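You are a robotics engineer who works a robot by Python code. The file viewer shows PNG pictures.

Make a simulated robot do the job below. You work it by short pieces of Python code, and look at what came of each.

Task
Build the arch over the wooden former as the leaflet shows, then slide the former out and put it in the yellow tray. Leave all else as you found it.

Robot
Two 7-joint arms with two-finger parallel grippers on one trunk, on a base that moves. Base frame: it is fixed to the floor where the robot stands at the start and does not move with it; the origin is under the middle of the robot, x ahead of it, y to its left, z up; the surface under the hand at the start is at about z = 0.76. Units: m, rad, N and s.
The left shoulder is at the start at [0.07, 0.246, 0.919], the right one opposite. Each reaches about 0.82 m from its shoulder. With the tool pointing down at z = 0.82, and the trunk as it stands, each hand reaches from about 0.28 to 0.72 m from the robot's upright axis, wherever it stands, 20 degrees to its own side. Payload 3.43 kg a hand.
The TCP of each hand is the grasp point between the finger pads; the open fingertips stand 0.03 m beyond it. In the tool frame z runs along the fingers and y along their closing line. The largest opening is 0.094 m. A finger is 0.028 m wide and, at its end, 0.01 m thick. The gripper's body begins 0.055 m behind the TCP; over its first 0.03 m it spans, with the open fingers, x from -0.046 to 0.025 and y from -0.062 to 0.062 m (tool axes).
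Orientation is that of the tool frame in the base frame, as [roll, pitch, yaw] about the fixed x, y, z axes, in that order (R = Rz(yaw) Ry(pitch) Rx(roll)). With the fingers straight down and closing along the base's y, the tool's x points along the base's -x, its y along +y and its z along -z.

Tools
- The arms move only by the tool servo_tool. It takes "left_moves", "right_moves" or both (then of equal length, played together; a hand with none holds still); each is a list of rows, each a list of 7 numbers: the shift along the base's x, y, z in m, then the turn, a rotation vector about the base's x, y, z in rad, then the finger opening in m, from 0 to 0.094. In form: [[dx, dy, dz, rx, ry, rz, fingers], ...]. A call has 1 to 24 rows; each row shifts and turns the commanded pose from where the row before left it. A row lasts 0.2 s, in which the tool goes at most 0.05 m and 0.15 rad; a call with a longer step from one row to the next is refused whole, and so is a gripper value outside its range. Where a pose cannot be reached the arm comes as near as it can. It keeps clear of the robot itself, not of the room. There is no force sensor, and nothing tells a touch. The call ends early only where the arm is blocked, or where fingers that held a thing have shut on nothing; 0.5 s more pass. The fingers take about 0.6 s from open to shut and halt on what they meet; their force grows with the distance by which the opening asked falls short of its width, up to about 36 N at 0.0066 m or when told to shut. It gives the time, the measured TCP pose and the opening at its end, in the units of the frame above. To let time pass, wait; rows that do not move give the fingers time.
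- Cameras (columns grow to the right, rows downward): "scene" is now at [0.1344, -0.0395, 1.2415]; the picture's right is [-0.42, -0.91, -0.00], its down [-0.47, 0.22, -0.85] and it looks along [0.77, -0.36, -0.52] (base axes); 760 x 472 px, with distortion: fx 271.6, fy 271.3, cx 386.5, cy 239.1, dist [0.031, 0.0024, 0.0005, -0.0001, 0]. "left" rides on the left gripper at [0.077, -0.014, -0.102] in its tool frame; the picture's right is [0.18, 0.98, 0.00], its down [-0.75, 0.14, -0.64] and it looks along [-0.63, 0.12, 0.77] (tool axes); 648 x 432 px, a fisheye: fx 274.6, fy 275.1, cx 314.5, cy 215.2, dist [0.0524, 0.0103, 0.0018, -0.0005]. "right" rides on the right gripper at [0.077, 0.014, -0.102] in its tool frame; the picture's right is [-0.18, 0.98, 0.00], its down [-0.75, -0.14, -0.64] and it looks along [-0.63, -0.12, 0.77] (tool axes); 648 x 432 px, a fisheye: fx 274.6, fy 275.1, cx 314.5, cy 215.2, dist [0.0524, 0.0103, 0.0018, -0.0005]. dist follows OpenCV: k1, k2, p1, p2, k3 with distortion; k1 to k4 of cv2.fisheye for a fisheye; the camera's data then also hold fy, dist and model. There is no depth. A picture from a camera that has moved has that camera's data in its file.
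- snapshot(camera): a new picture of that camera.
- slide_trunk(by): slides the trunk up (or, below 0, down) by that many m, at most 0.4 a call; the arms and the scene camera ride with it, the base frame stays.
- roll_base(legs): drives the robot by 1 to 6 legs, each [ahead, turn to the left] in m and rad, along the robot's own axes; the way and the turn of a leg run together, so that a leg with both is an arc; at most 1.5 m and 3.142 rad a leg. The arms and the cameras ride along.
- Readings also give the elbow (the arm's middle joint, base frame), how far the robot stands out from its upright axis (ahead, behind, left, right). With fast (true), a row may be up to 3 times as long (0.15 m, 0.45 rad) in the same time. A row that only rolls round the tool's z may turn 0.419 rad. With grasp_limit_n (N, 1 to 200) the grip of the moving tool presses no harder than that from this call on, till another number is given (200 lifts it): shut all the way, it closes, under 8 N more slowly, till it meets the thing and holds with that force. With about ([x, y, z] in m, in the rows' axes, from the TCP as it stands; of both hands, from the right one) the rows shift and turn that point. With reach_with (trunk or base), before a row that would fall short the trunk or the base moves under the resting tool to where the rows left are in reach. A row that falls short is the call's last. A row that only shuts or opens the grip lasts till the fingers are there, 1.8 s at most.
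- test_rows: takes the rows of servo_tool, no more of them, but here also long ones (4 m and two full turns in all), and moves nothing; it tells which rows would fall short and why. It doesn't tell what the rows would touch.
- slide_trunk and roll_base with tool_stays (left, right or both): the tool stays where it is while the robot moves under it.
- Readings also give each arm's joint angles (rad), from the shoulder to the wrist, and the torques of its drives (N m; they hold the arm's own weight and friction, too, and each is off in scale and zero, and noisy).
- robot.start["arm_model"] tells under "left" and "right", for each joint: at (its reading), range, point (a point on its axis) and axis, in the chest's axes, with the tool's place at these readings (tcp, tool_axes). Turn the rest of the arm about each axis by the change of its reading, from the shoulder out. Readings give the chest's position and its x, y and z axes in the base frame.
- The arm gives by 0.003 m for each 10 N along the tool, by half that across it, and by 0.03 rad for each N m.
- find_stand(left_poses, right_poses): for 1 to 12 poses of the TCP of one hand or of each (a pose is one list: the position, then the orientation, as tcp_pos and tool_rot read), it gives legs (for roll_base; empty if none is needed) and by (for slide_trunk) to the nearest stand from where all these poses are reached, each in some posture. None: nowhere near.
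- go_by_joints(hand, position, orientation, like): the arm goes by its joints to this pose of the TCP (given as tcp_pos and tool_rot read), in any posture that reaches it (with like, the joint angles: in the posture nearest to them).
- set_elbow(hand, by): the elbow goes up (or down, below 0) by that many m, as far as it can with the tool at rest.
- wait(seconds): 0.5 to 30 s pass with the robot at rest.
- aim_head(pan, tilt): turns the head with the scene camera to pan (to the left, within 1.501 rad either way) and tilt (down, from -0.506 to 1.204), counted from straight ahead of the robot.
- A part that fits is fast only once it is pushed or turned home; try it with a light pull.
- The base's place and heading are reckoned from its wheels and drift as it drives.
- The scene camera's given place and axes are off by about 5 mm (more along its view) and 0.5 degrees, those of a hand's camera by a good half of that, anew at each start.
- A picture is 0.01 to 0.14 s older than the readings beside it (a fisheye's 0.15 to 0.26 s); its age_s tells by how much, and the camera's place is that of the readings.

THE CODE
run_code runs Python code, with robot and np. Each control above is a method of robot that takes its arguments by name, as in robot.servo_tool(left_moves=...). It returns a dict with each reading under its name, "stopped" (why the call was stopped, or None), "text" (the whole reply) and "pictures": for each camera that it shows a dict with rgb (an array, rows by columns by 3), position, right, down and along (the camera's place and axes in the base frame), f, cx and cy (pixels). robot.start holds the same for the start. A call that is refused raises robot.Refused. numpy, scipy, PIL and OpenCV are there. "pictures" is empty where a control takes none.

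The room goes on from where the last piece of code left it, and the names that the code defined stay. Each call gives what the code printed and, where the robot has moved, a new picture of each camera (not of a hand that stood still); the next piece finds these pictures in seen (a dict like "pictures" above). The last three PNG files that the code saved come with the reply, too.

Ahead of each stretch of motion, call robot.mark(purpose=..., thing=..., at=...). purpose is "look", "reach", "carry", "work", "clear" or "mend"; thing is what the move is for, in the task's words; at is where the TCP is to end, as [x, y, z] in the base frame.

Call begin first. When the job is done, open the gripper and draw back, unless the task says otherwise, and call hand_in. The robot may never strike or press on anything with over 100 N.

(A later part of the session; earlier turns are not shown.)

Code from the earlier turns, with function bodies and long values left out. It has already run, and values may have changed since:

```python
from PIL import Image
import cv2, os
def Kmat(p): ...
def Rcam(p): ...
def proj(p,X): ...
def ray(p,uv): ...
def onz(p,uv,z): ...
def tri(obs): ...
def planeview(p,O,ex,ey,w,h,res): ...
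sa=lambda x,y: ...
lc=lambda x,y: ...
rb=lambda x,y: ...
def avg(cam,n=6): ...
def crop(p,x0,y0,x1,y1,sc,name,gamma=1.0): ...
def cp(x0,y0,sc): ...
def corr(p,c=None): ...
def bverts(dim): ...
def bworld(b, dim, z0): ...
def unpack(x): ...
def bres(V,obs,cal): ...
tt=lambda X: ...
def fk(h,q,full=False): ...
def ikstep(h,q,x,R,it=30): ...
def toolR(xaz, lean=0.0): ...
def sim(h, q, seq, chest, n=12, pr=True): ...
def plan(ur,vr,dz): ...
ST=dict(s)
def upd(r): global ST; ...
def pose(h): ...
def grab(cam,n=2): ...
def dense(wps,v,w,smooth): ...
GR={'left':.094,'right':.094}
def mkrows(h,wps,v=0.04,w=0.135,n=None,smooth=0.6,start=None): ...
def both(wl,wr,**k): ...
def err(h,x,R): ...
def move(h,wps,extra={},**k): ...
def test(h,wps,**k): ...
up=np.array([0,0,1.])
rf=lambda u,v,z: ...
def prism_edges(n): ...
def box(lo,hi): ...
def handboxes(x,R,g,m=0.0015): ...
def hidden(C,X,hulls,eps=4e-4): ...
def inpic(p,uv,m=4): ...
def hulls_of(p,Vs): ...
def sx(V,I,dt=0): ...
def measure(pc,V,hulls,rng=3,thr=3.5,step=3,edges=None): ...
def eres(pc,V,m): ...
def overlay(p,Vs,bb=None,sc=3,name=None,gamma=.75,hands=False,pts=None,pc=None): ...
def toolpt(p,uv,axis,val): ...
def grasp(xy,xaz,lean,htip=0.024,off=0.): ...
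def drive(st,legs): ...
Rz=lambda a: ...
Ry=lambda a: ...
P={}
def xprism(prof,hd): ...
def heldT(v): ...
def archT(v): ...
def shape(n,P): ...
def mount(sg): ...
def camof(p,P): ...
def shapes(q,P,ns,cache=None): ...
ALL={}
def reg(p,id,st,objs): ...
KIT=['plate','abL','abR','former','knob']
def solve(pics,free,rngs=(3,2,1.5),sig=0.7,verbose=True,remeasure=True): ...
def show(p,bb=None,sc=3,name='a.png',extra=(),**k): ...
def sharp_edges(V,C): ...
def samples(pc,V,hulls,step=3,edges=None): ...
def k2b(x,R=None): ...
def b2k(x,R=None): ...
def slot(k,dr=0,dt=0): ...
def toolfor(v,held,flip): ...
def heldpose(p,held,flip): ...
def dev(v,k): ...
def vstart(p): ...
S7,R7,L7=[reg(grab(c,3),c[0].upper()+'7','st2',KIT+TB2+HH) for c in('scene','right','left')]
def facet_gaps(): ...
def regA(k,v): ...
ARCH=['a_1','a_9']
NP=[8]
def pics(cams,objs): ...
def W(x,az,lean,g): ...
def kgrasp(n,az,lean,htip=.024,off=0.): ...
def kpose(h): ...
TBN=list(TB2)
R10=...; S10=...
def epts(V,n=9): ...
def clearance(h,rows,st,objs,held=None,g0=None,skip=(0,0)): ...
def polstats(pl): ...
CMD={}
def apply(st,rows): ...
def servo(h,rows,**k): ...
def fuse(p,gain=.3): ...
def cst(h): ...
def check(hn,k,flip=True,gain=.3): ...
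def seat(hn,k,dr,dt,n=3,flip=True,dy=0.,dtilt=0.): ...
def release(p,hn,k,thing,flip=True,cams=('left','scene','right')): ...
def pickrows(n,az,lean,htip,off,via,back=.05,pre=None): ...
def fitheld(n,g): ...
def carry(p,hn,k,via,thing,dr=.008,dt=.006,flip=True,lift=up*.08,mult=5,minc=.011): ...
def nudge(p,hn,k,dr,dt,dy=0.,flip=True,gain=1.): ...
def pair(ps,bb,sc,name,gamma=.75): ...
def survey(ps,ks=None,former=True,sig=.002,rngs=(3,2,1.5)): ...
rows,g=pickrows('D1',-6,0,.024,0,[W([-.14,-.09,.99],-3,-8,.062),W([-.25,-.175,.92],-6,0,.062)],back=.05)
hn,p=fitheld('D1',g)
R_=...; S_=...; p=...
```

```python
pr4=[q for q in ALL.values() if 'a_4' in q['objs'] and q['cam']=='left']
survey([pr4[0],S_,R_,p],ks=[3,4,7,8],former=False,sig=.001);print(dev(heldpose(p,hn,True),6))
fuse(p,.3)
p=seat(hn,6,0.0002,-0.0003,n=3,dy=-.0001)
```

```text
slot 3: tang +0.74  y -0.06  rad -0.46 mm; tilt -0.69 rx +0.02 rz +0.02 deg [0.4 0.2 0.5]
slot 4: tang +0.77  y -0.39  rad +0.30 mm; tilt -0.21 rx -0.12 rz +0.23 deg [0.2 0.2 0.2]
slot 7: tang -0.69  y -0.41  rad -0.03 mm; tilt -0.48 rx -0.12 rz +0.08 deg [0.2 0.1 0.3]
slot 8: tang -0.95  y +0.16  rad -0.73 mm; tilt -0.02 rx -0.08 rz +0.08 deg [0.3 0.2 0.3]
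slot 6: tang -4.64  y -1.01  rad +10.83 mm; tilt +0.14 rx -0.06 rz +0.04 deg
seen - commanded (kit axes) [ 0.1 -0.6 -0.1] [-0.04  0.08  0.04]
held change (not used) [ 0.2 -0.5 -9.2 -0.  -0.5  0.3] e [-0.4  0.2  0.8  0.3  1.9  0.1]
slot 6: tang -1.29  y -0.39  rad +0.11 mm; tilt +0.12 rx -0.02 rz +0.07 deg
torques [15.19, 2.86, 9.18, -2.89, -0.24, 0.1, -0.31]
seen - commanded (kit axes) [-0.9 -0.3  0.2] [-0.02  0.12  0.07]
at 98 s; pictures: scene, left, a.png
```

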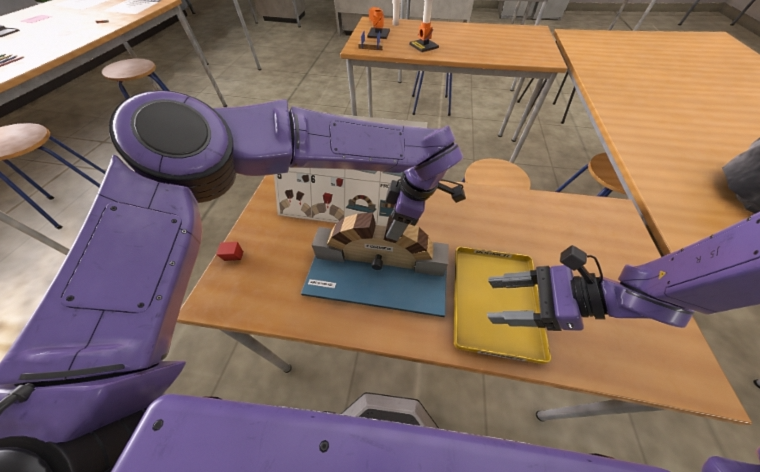

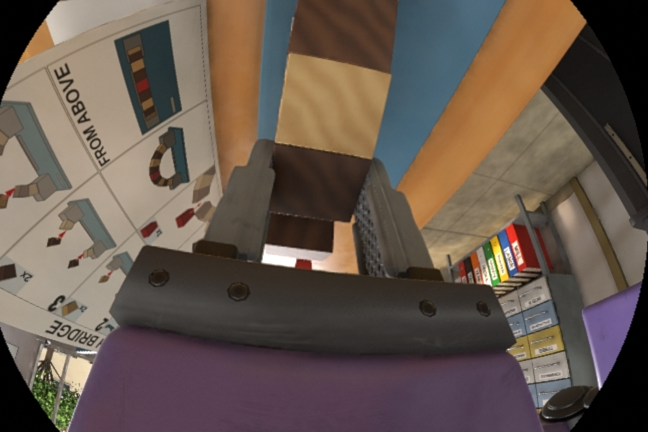

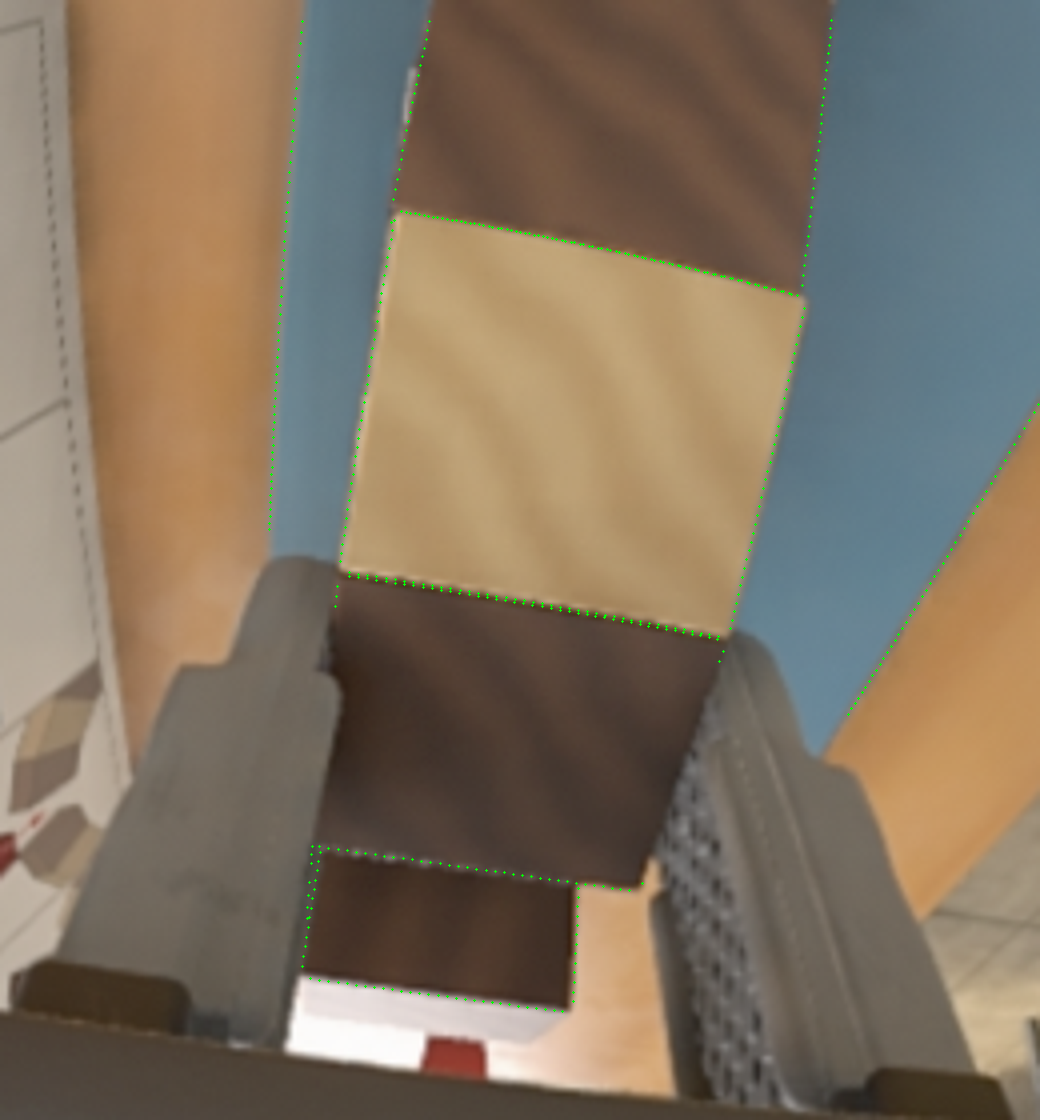

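```python
p=release(p,hn,6,'dark arch block')
for az in(-77,103):
    rows,g=pickrows('K',az,0,.024,0,[W([-.12,-.02,1.02],az*.35,8,.062),W([-.33,-.045,.94],az*.85,0,.062)],back=.05)
```

```text
torques [15.41, 3.29, 9.33, -2.46, -0.24, 0.21, -0.26] 0.0622
slot 6: tang -1.39  y +0.21  rad +0.35 mm; tilt +0.82 rx +0.35 rz -0.30 deg
seen - commanded (kit axes) [-0.6  0.  -0.3] [0.01 0.09 0.05]
corners in tool [-0.0196  0.0129  0.0196  0.0129]
clear: 8(a_7/f) 14(a_7/f) 26(a_4/f) 27(a_4/f) 35(a_4/f) 42(a_4/f) 48(a_4/f) 50(a_3/f) 55(a_2/f) 66(a_2/f) 81(a_1/f) 80(abL/f) 85(b_K/f) 59(b_K/f) 29(b_K/f) 9(b_K/f) 9(b_K/f)
19 left hand would fall short: row 14, 15 (row 14: joint 7 at its end (1 is at the shoulder); short by 0.008 m and 0.017 rad; another posture of the arm reaches the last pose; with reach_with the robot looks for a place from which the rows are in reach)
corners in tool [ 0.0196  0.0129 -0.0196  0.0129]
clear: 8(a_7/f) 13(a_7/f) 26(a_6/f) 27(a_6/f) 35(a_4/f) 44(a_4/f) 52(a_4/f) 56(a_3/f) 57(a_3/f) 59(a_2/f) 67(a_1/f) 81(abL/f) 84(abL/f) 85(b_K/f) 59(b_K/f) 29(b_K/f) 9(b_K/f) 9(b_K/f)
20 every row is in reach
at 98 s; pictures: scene, left, a.png, b.png
```

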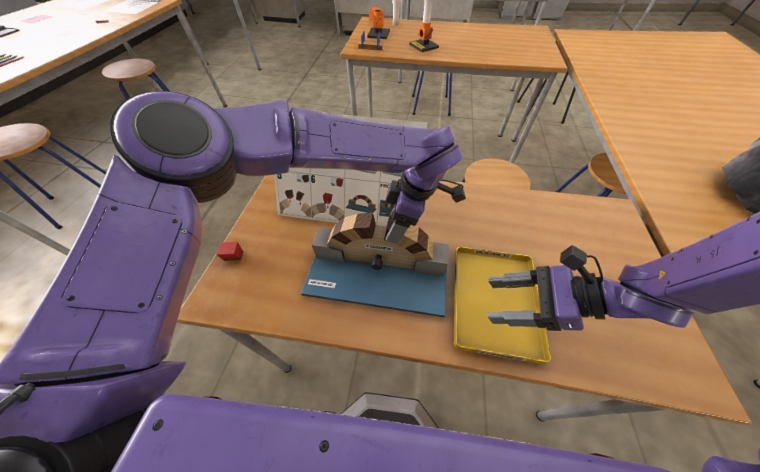

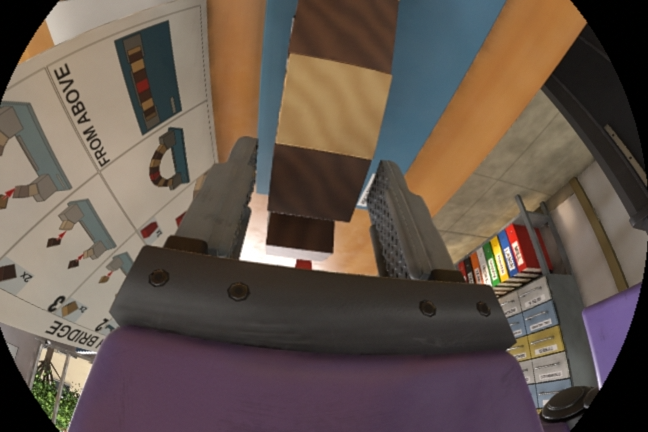

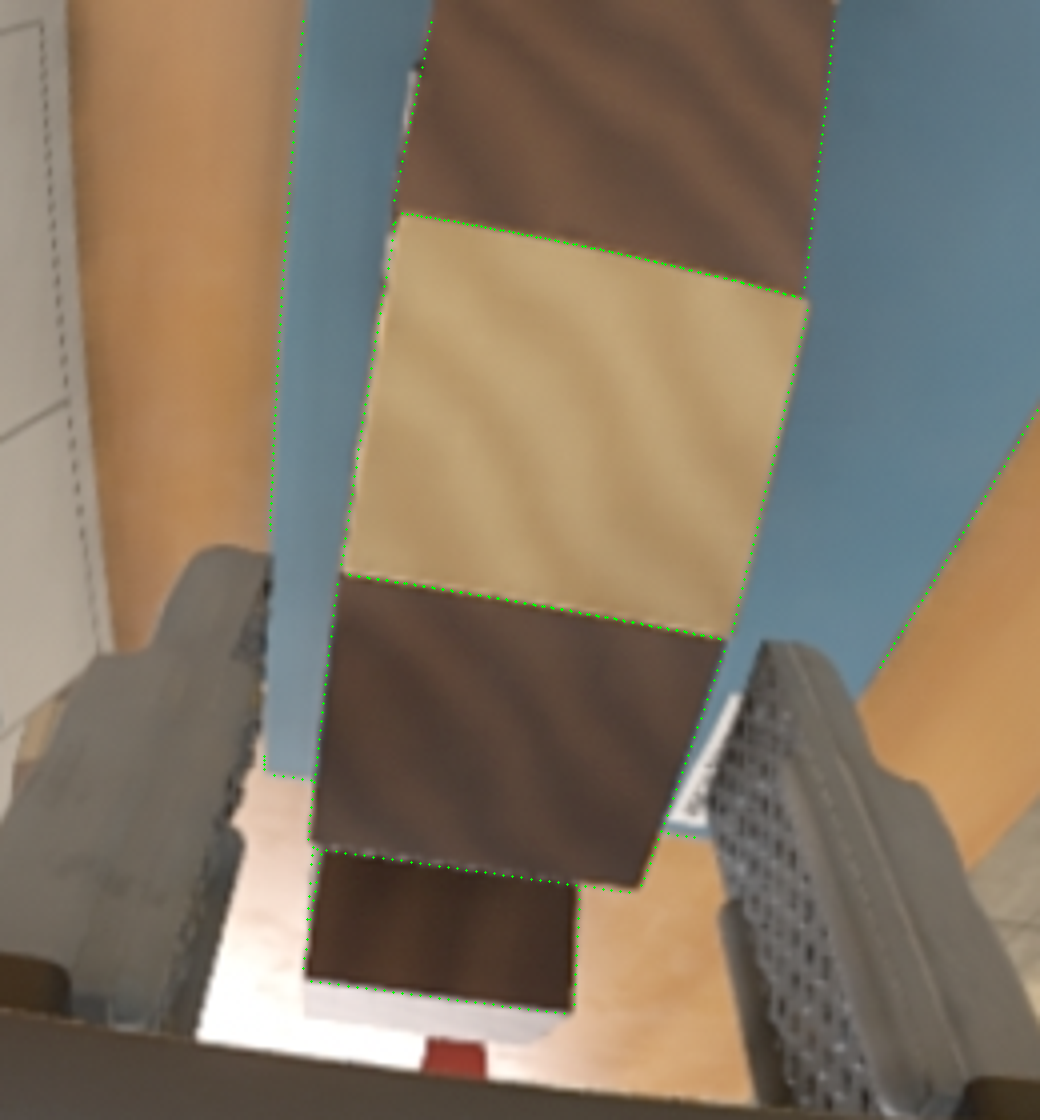

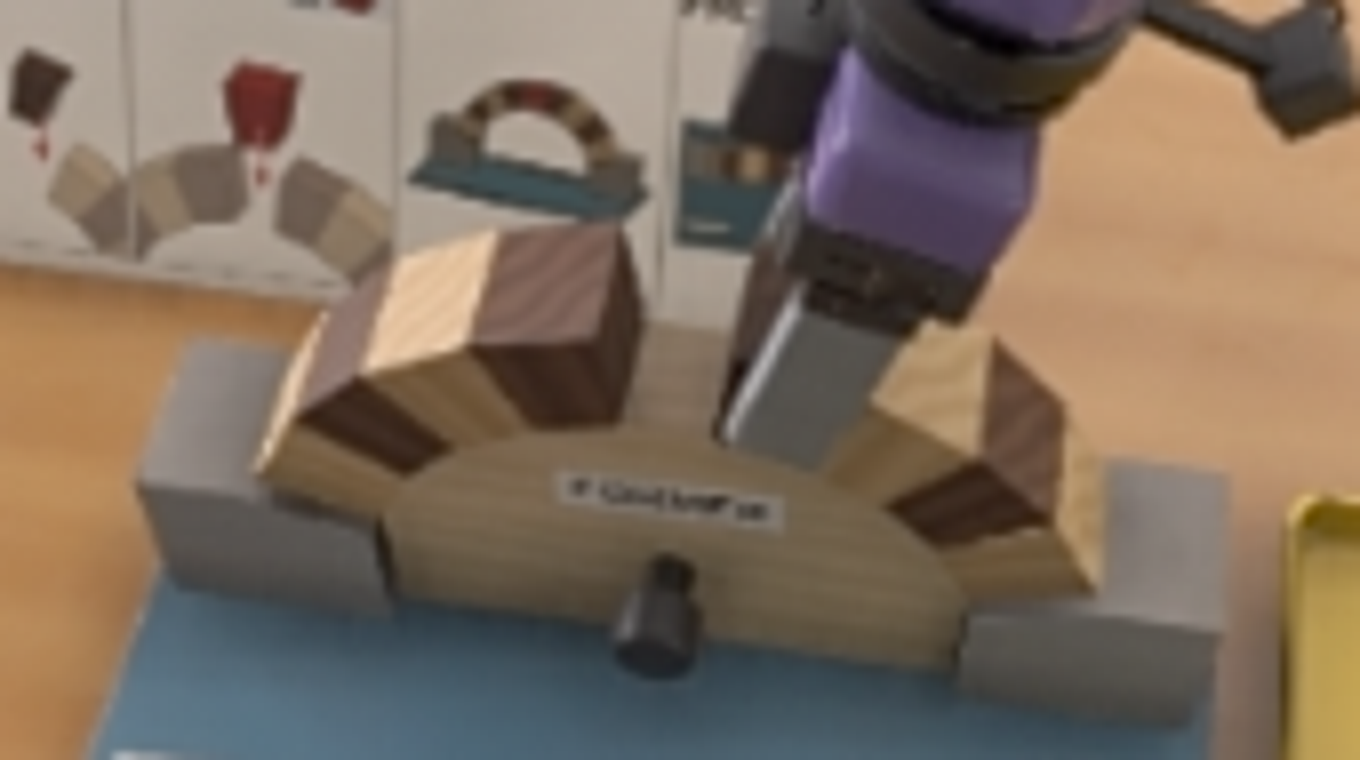

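```python
pr6=p
robot.mark(purpose='reach',thing='red keystone',at=list(map(float,k2b(g[0]))))
servo('left',rows);hn,p=fitheld('K',g);os.replace('a.png','b.png')
if .042<ST['left_finger_gap']<.0456:
    S_,R_=pics(('scene','right'),KIT+TBN+ARCH);crop(S_,295,185,465,280,8,'c.png',.8)
    p=carry(p,hn,5,[W([-.2,-.025,1.0],45,0,0),W([-.06,-.005,1.035],8,0,0)],'red keystone',lift=up*.06,dr=.032,dt=0,mult=2.3,minc=.008)
    survey([pr4[0],pr6,S_,R_,p],sig=.001);print(dev(heldpose(p,hn,True),5))
```

```text
gap 0.0441 q [1.944, 1.293, 0.798, 1.592, 1.283, 1.367, 0.028]
held: picture-table [ 0.6  0.3 -1.  -0.  -0.2 -0.3] fused-table [ 0.5  0.3 -1.4 -0.  -0.1 -0.3] e [-1.2 -0.8 -1.6 -1.   0.3 -2.2]
seen - commanded (kit axes) [-0.7  1.6 -0.2] [-0.    0.09 -0.07]
clear: 77(leaflet/cam) 87(leaflet/cam) 101(leaflet/cam) 113(leaflet/cam) 102(abL/f) 71(abL/f) 63(abL/held) 69(a_1/f) 64(a_1/held) 60(a_2/held) 53(a_2/held) 47(a_3/held) 44(a_4/held) 42(a_4/held) 36(a_3/held) 22(a_6/held) 5(a_4/held) 4(a_6/held)
18
every row is in reach
gap 0.0441 q [2.014, 0.431, 1.171, 1.614, 1.489, 1.627, -1.04]
held change (not used) [-0.2 -0.3  1.4  0.1  0.4  0.5] e [-0.8  0.3 -0.4 -1.2  0.3  0.5]
slot 5: tang +1.23  y -1.00  rad +33.04 mm; tilt -0.31 rx -0.08 rz +0.06 deg
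torques [14.77, 2.03, 10.64, -2.34, -0.13, -0.15, -0.25]
seen - commanded (kit axes) [ 0.9 -0.9  1. ] [-0.08 -0.31  0.06]
former [-0.2799  0.1645  1.119 ] [0.29 0.12 2.85]
slot 1: tang +0.81  y +0.35  rad -0.09 mm; tilt +0.55 rx -0.05 rz +0.41 deg [0.6 0.7 0.9]
slot 2: tang +0.51  y +0.58  rad -0.41 mm; tilt -0.64 rx +0.01 rz +0.13 deg [0.6 0.4 0.6]
slot 3: tang +0.53  y +0.14  rad -0.16 mm; tilt -0.18 rx +0.13 rz -0.03 deg [0.4 0.2 0.4]
slot 4: tang +0.70  y -0.33  rad +0.21 mm; tilt -0.21 rx -0.14 rz +0.26 deg [0.2 0.2 0.2]
slot 6: tang -1.25  y +0.16  rad +0.32 mm; tilt +0.86 rx +0.31 rz -0.22 deg [0.3 0.2 0.2]
slot 7: tang -0.56  y -0.35  rad -0.02 mm; tilt -0.38 rx +0.01 rz +0.00 deg [0.2 0.2 0.2]
slot 8: tang -0.88  y +0.30  rad -0.37 mm; tilt -0.06 rx -0.04 rz +0.06 deg [0.3 0.2 0.3]
slot 9: tang -1.10  y +0.02  rad -0.42 mm; tilt +0.34 rx -0.19 rz -0.29 deg [0.4 0.4 0.5]
slot 5: tang +1.40  y -0.99  rad +33.22 mm; tilt -0.21 rx -0.07 rz +0.03 deg
at 108 s; pictures: scene, left, b.png, c.png, a.png
```

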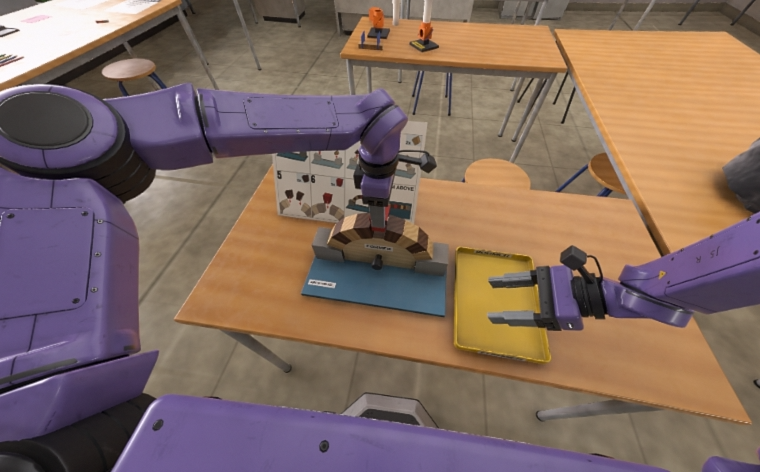

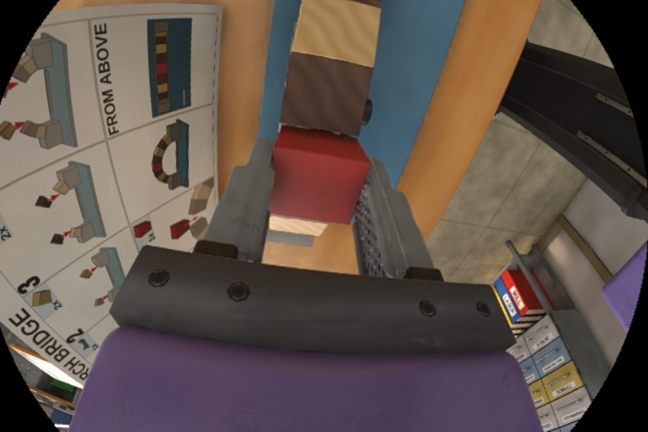

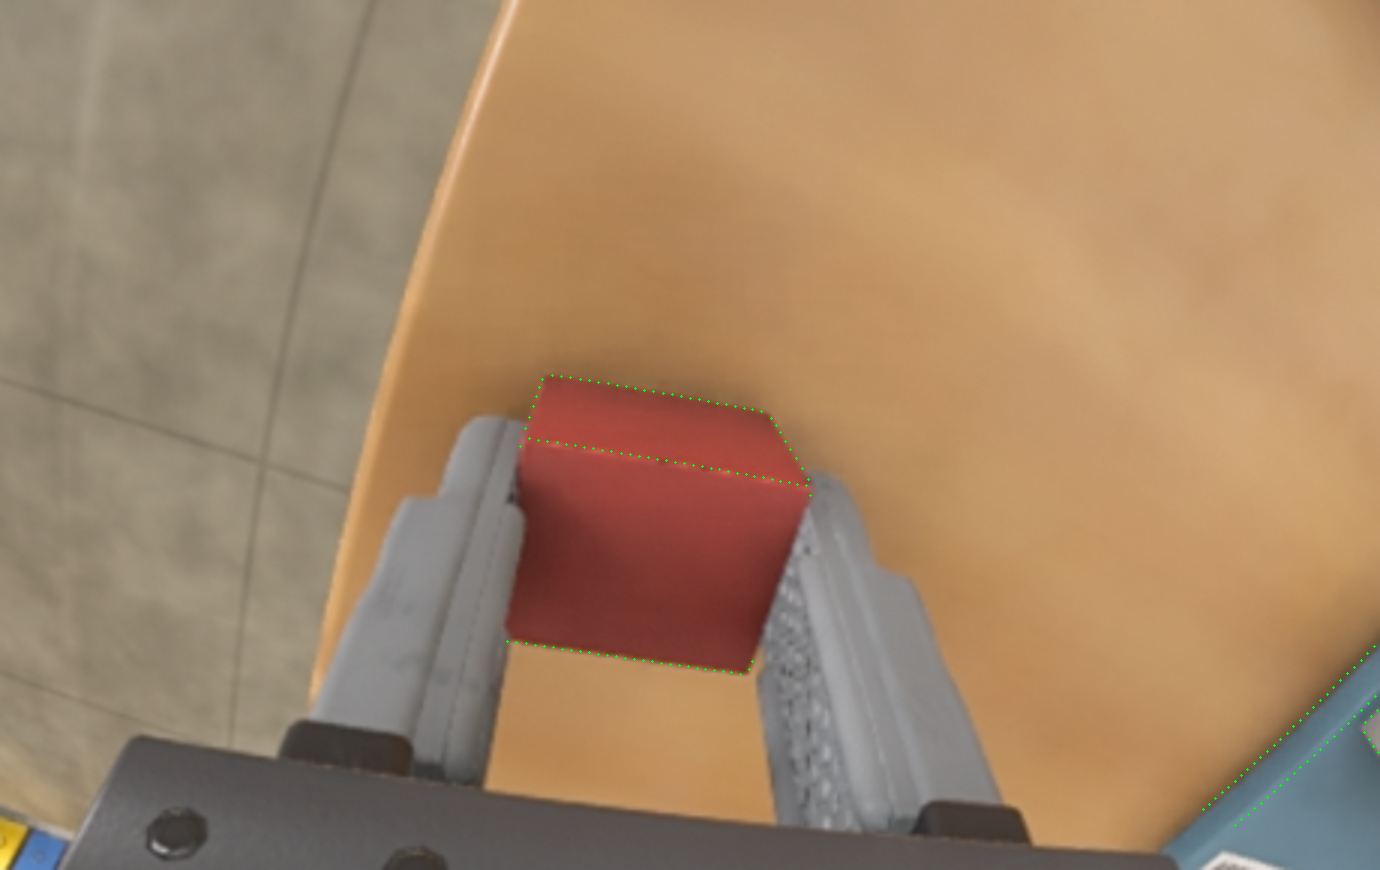

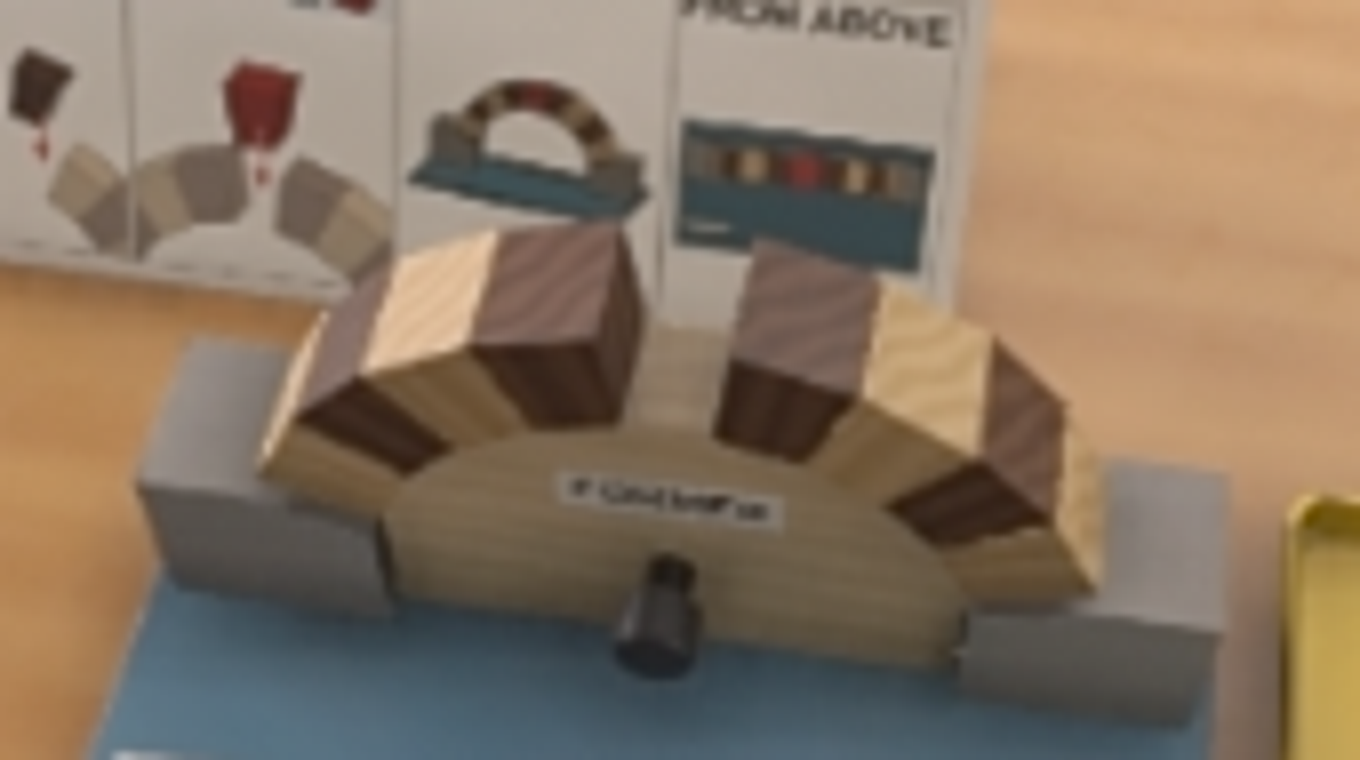

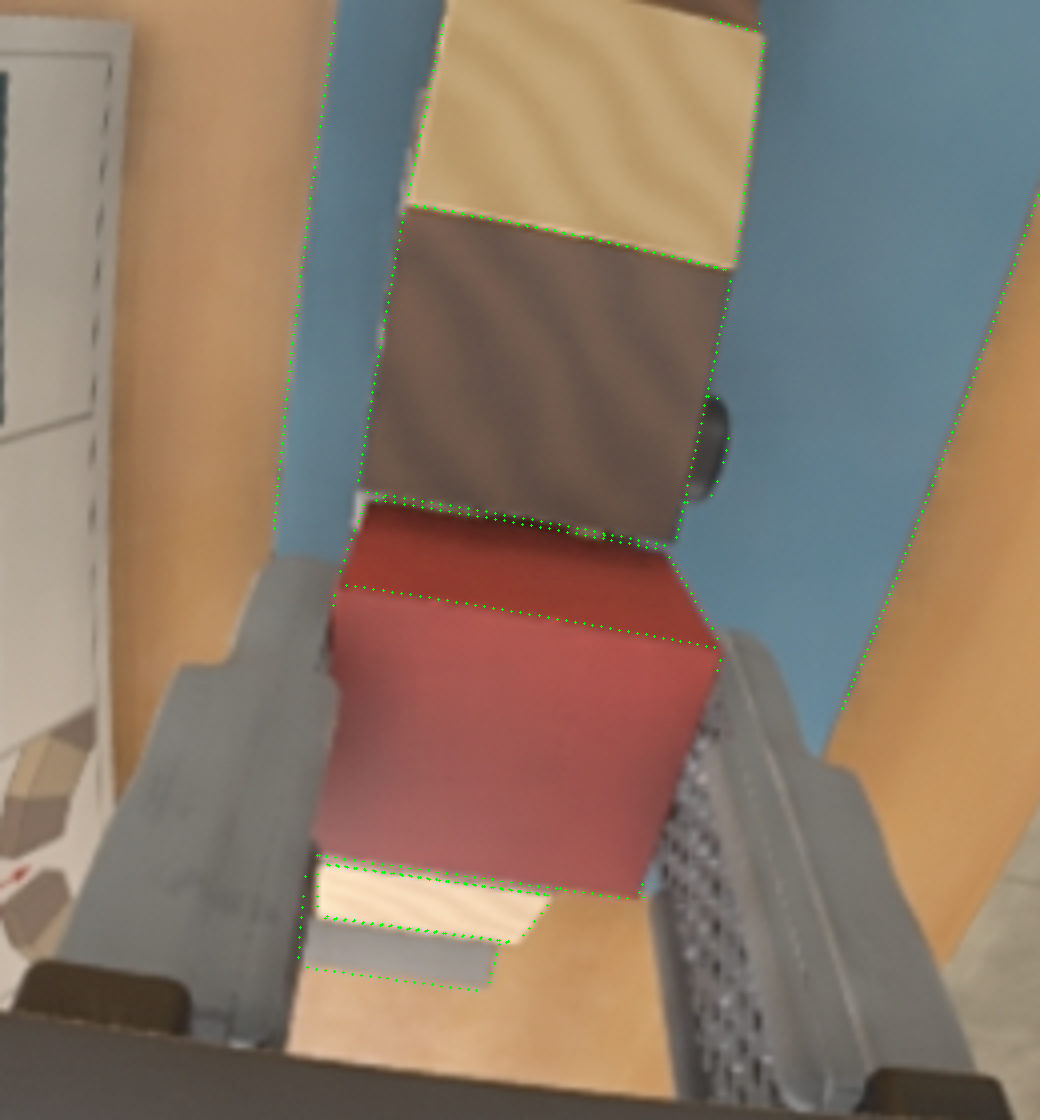

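```python
fuse(p,.3)
p=seat(hn,5,0.0030,-0.0002,n=6,dy=0)
S_,R_=pics(('scene','right'),KIT+TBN+ARCH+[hn]);crop(S_,295,185,465,280,8,'c.png',.8)
survey([S_,R_,p],sig=.001,former=False);print(dev(heldpose(p,hn,True),5))
```

```text
seen - commanded (kit axes) [ 0.9 -0.6  0.9] [-0.05 -0.11  0.01]
held change (not used) [-0.2  0.3  3.3  0.1  0.4 -0. ] e [ 0.1 -0.2  1.  -1.9 -1.8  0.3]
slot 5: tang -0.45  y +0.66  rad +4.60 mm; tilt +0.08 rx -0.22 rz +0.06 deg
torques [14.01, 2.18, 8.94, -1.84, -0.46, 0.39, -0.22]
seen - commanded (kit axes) [-0.2  0.9  1.6] [-0.22  0.08  0.06]
slot 1: tang +0.77  y +0.29  rad +0.04 mm; tilt +0.57 rx -0.03 rz +0.49 deg [0.6 0.8 0.9]
slot 2: tang +0.52  y +0.79  rad -0.14 mm; tilt -0.65 rx -0.01 rz +0.10 deg [0.7 0.9 0.9]
slot 3: tang +0.22  y -0.03  rad -0.03 mm; tilt -0.17 rx +0.13 rz -0.02 deg [0.5 0.4 0.5]
slot 4: tang +0.37  y -0.33  rad +0.26 mm; tilt -0.24 rx -0.06 rz +0.13 deg [0.5 0.3 0.4]
slot 6: tang -1.07  y -0.03  rad +0.22 mm; tilt +0.72 rx +0.28 rz -0.13 deg [0.4 0.3 0.3]
slot 7: tang -0.36  y -0.43  rad -0.06 mm; tilt -0.51 rx +0.08 rz +0.07 deg [0.4 0.3 0.4]
slot 8: tang -0.67  y +0.19  rad -0.41 mm; tilt -0.03 rx -0.02 rz -0.06 deg [0.4 0.3 0.4]
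slot 9: tang -0.96  y -0.24  rad -0.31 mm; tilt +0.24 rx -0.21 rz -0.23 deg [0.4 0.4 0.5]
slot 5: tang -0.41  y +0.59  rad +4.75 mm; tilt +0.17 rx -0.19 rz +0.05 deg
at 109 s; pictures: scene, left, a.png, c.png
```

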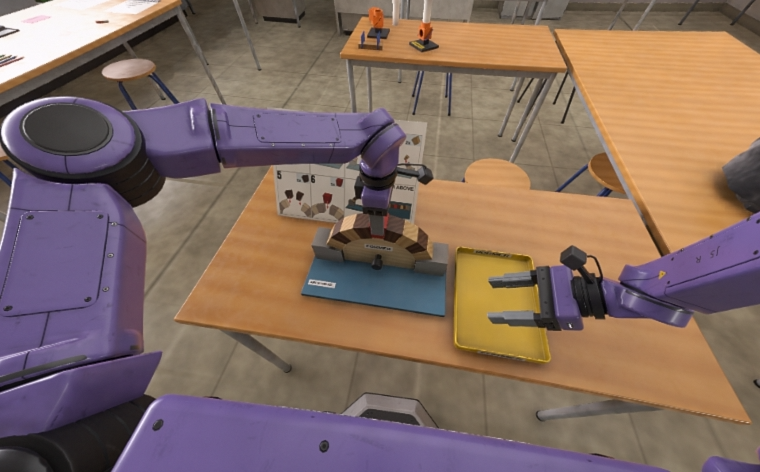

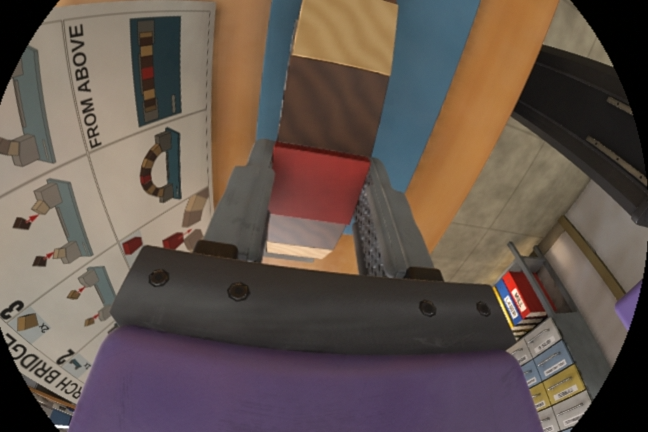

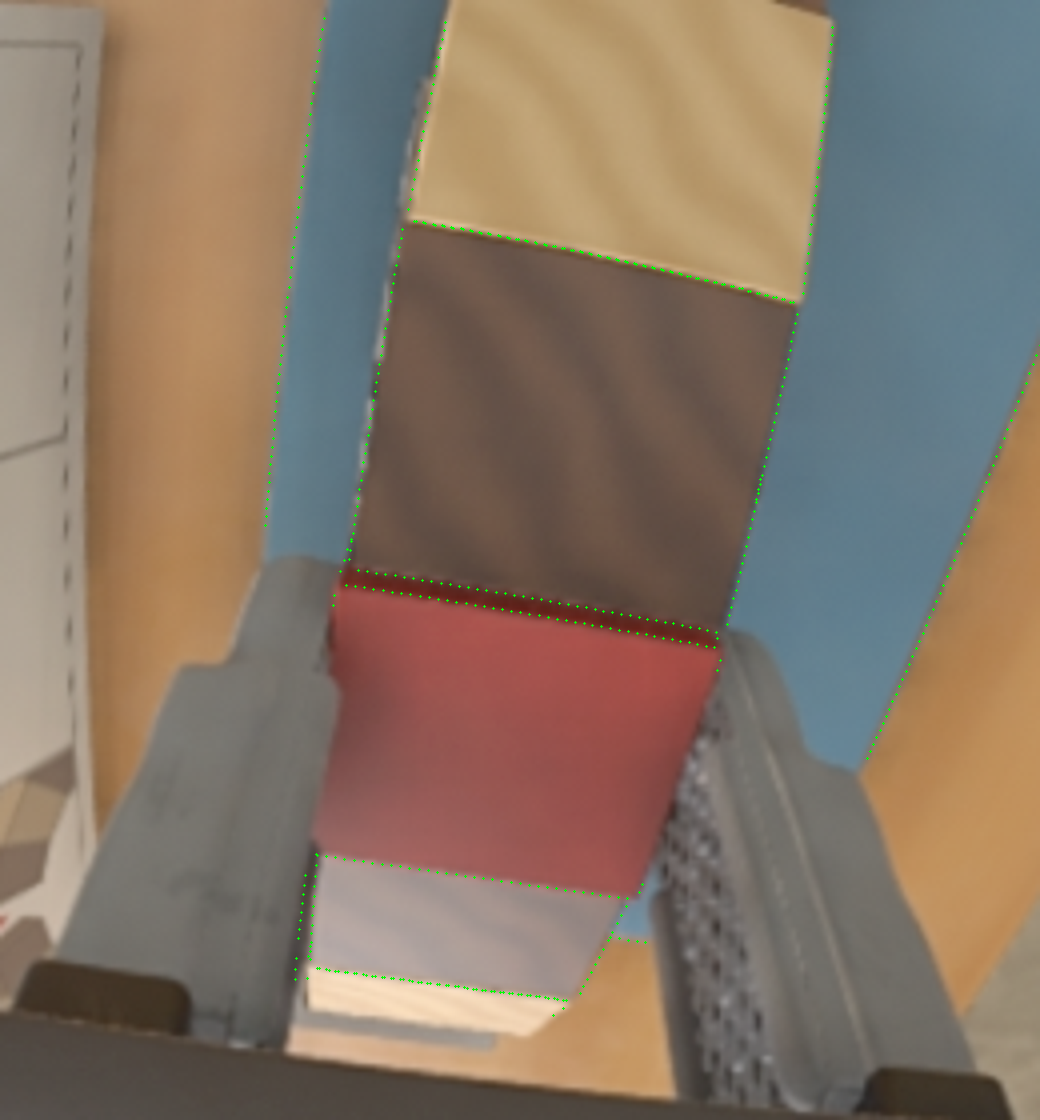

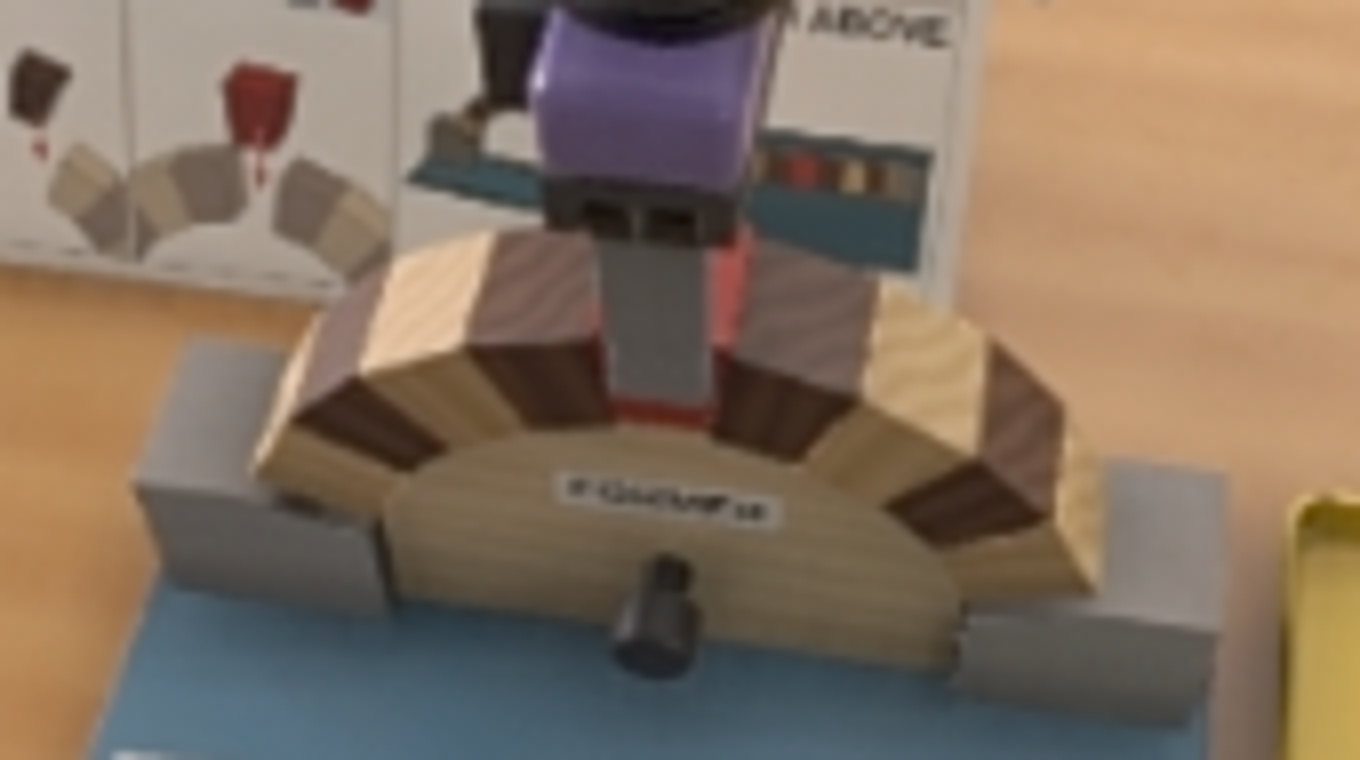

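```python
def kd(v): return [float(a) for a in np.array(v)@Rz(P['st2'][2]).T]
robot.mark(purpose='work',thing='red keystone',at=list(map(float,CMD['left'][0]-up*.004)))
pb=p
servo('left',[kd([0,-.00015,-.0012])+[0,0,0,0.]]*3)
p=check(hn,5,gain=0)
S_,R_=pics(('scene','right'),KIT+TBN+ARCH+[hn]);crop(S_,295,185,465,280,8,'c.png',.8)
survey([S_,R_,p],sig=.001,former=False);print(dev(heldpose(p,hn,True),5))
pair([pb,p],(250,0,400,275),5,'a.png')
```

```text
held change (not used) [-0.4  0.3  5.2  0.1  0.5 -0.4] e [ 0.5  0.1 -1.3 -1.9  0.  -0.8]
slot 5: tang -0.38  y -0.34  rad +0.54 mm; tilt +0.25 rx -0.16 rz +0.02 deg
torques [13.6, 1.79, 9.19, -1.44, -0.2, 0.02, -0.25]
seen - commanded (kit axes) [ 0.1 -0.   0.7] [-0.09  0.23  0.01]
slot 1: tang +0.71  y +0.23  rad +0.34 mm; tilt +0.59 rx -0.00 rz +0.54 deg [0.6 0.7 0.9]
slot 2: tang +0.40  y +0.83  rad +0.16 mm; tilt -0.67 rx -0.02 rz +0.09 deg [0.7 0.9 0.9]
slot 3: tang -0.06  y -0.21  rad +0.24 mm; tilt -0.16 rx +0.16 rz +0.01 deg [0.6 0.5 0.7]
slot 4: tang +0.23  y -0.75  rad +0.52 mm; tilt -0.25 rx -0.05 rz +0.11 deg [0.5 0.3 0.5]
slot 6: tang -1.13  y +0.09  rad +1.28 mm; tilt +0.69 rx +0.55 rz -0.13 deg [0.4 0.3 0.3]
slot 7: tang -0.21  y -0.57  rad +0.16 mm; tilt -0.57 rx +0.10 rz +0.10 deg [0.4 0.3 0.3]
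slot 8: tang -0.64  y +0.13  rad -0.35 mm; tilt -0.00 rx -0.00 rz -0.05 deg [0.5 0.4 0.5]
slot 9: tang -1.05  y -0.28  rad -0.22 mm; tilt +0.20 rx -0.34 rz -0.21 deg [0.4 0.4 0.5]
slot 5: tang -0.19  y -0.44  rad +1.09 mm; tilt +0.27 rx -0.08 rz +0.07 deg
at 110 s; pictures: scene, left, c.png, a.png
```

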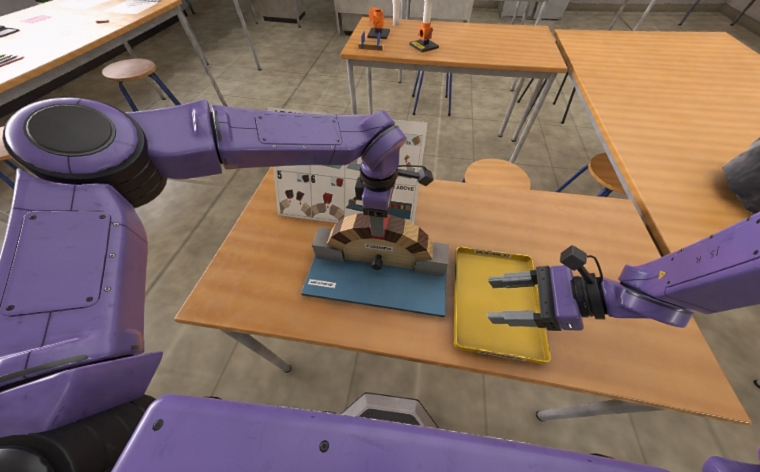

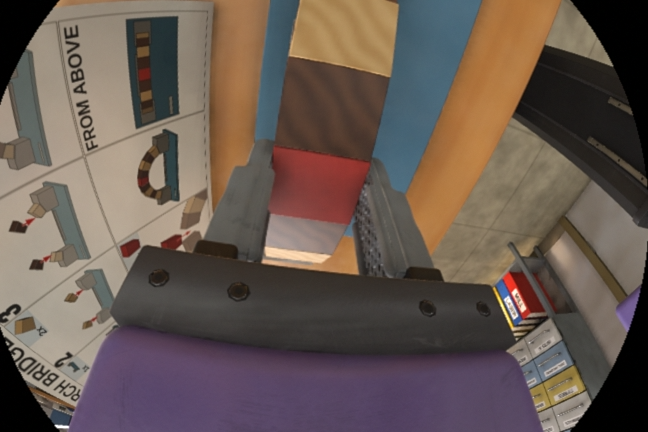

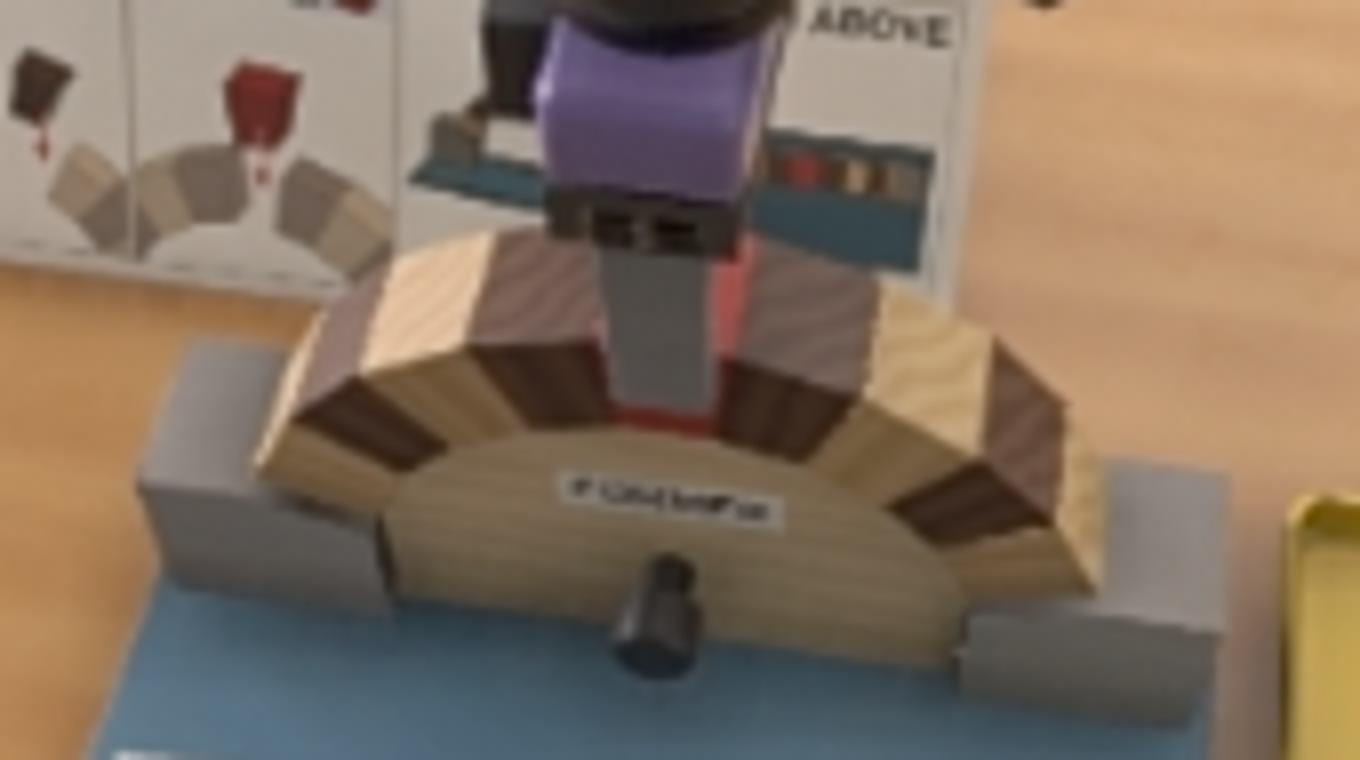

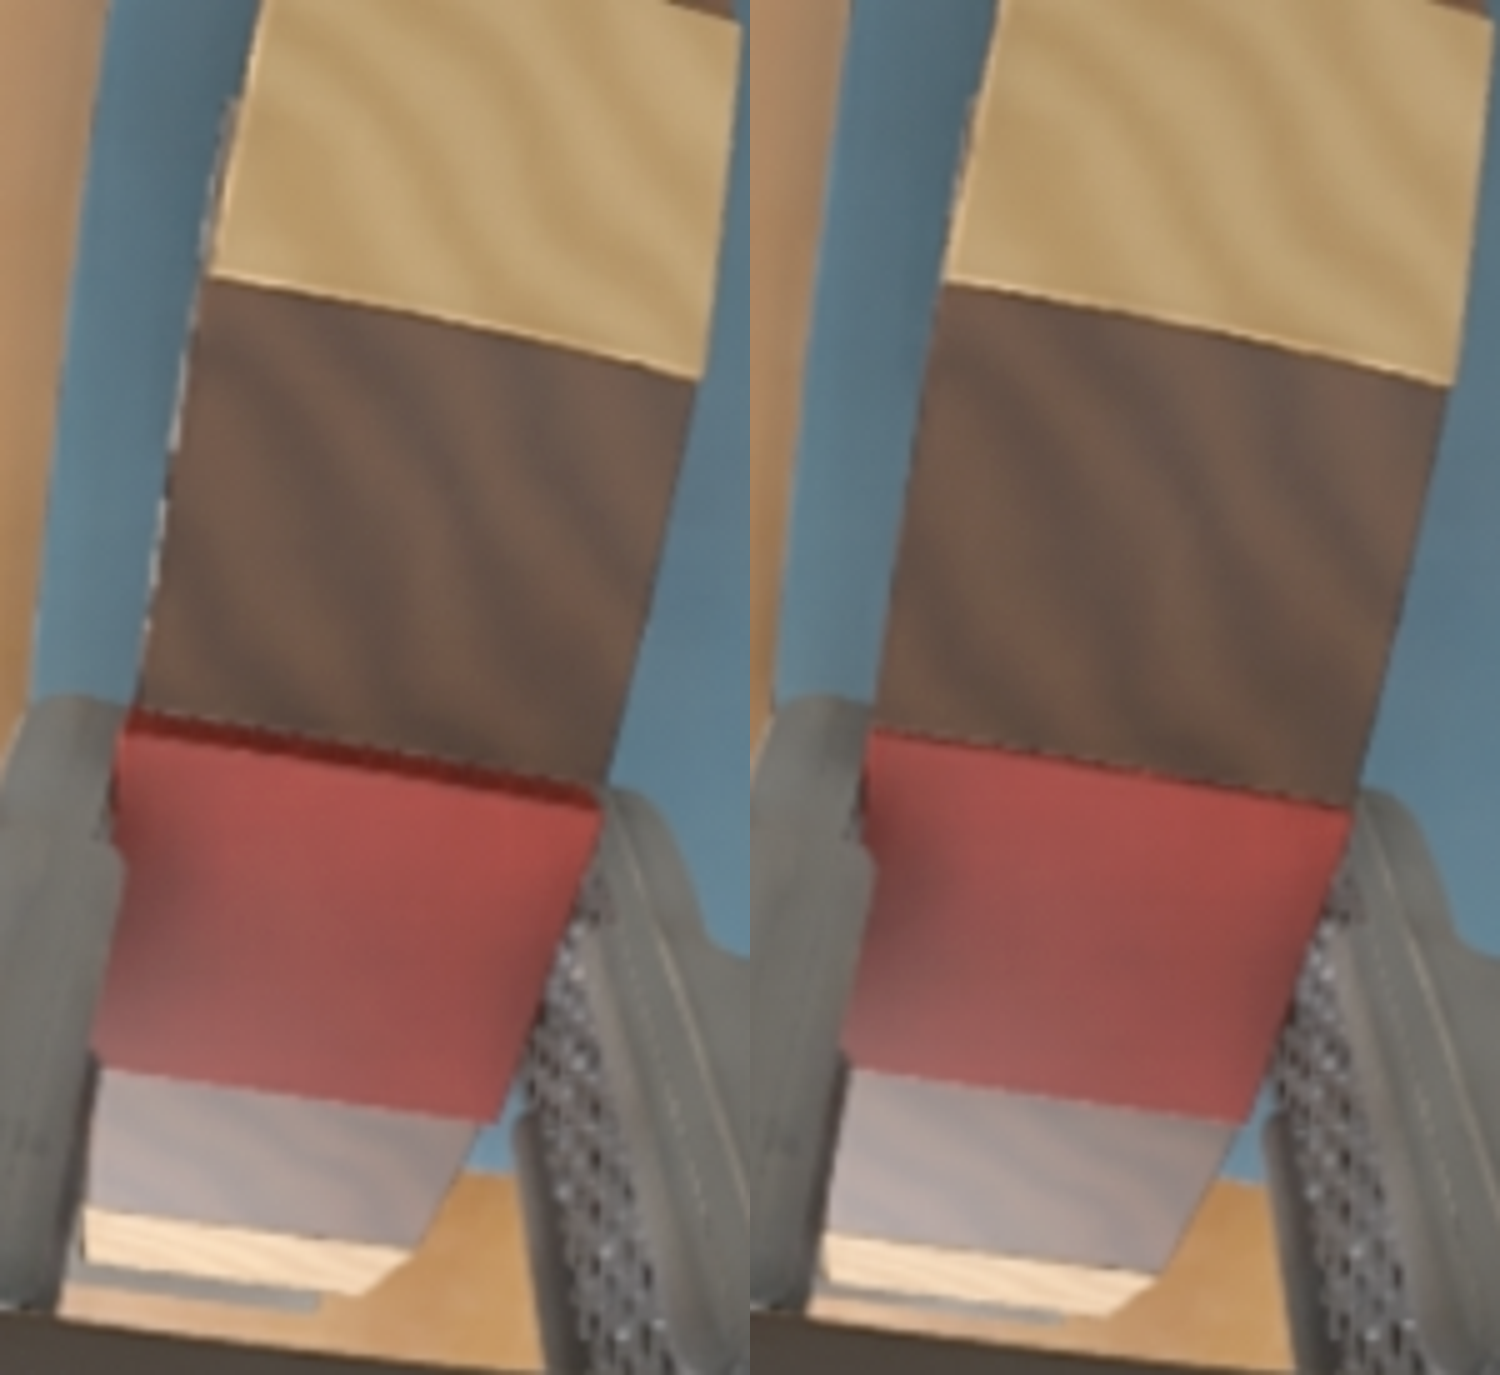

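```python
p=release(p,hn,5,'red keystone')
S_,R_=ALL['S%d'%NP[0]],ALL['R%d'%NP[0]]
CMD['right']=k2b(*camof(R_,P)['hands']['right'][:2]);GR['right']=.062
print('knob',P['knob'],P['fpose'])
# tray corners (outer rim)
qS,qR=camof(S10,P),camof(R10,P)
Image.fromarray(np.hstack([planeview(q,[.17,.11,.782],[1,0,0],[0,-1,0],.28,.35,.0004) for q in(camof(S7,P),qR)])).save('c.png')
Rk=toolR(270,45);kc=np.array([P['fpose'][0],-.0445,P['knob'][1]]);gk=kc-.020*Rk[:,2];print(gk)
wr=[W([.11,-.125,.9],228,-3,.055),(*k2b(gk-.05*Rk[:,2],Rk),.046),(*k2b(gk-.015*Rk[:,2],Rk),.046)]
rr=mkrows('right',wr,start=cst('right'),smooth=.5);clearance('right',rr,cst('right'),KIT+ARCH);print(len(rr),robot.test_rows(right_moves=rr)['text'])
test('right',wr+[(*k2b(gk,Rk),.046),(*k2b(gk+[0,-.075,0],Rk),.046),W([.05,-.14,.88],255,30,.03),W([.27,-.07,.89],180,-45,.03),W([.30,-.065,.845],180,-45,.03)])
```

```text
torques [15.31, 0.66, 10.36, -1.69, -0.06, 0.04, -0.31] 0.0623
slot 5: tang -0.64  y +0.03  rad +1.14 mm; tilt +0.36 rx +0.43 rz -0.11 deg
seen - commanded (kit axes) [ 0.1 -0.1 -0.6] [0.04 0.26 0.04]
knob [-0.0431  0.8171  0.0139  0.0117] [-0.0003  0.0002  0.0011]
[-0.0003 -0.0586  0.8312]
clear: 73(abR/f) 71(abR/f) 68(abR/f) 62(abR/f) 55(abR/f) 52(abR/f) 49(abR/f) 48(abR/f) 45(abR/f) 37(a_8/body) 34(a_8/body) 30(a_6/body) 29(a_6/body) 29(a_6/body) 27(knob/f) 24(knob/f) 21(knob/f) 19(knob/f) 10(knob/f) 9(knob/f)
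20 every row is in reach
24 every row is in reach
at 111 s; pictures: scene, left, a.png, b.png, c.png
```

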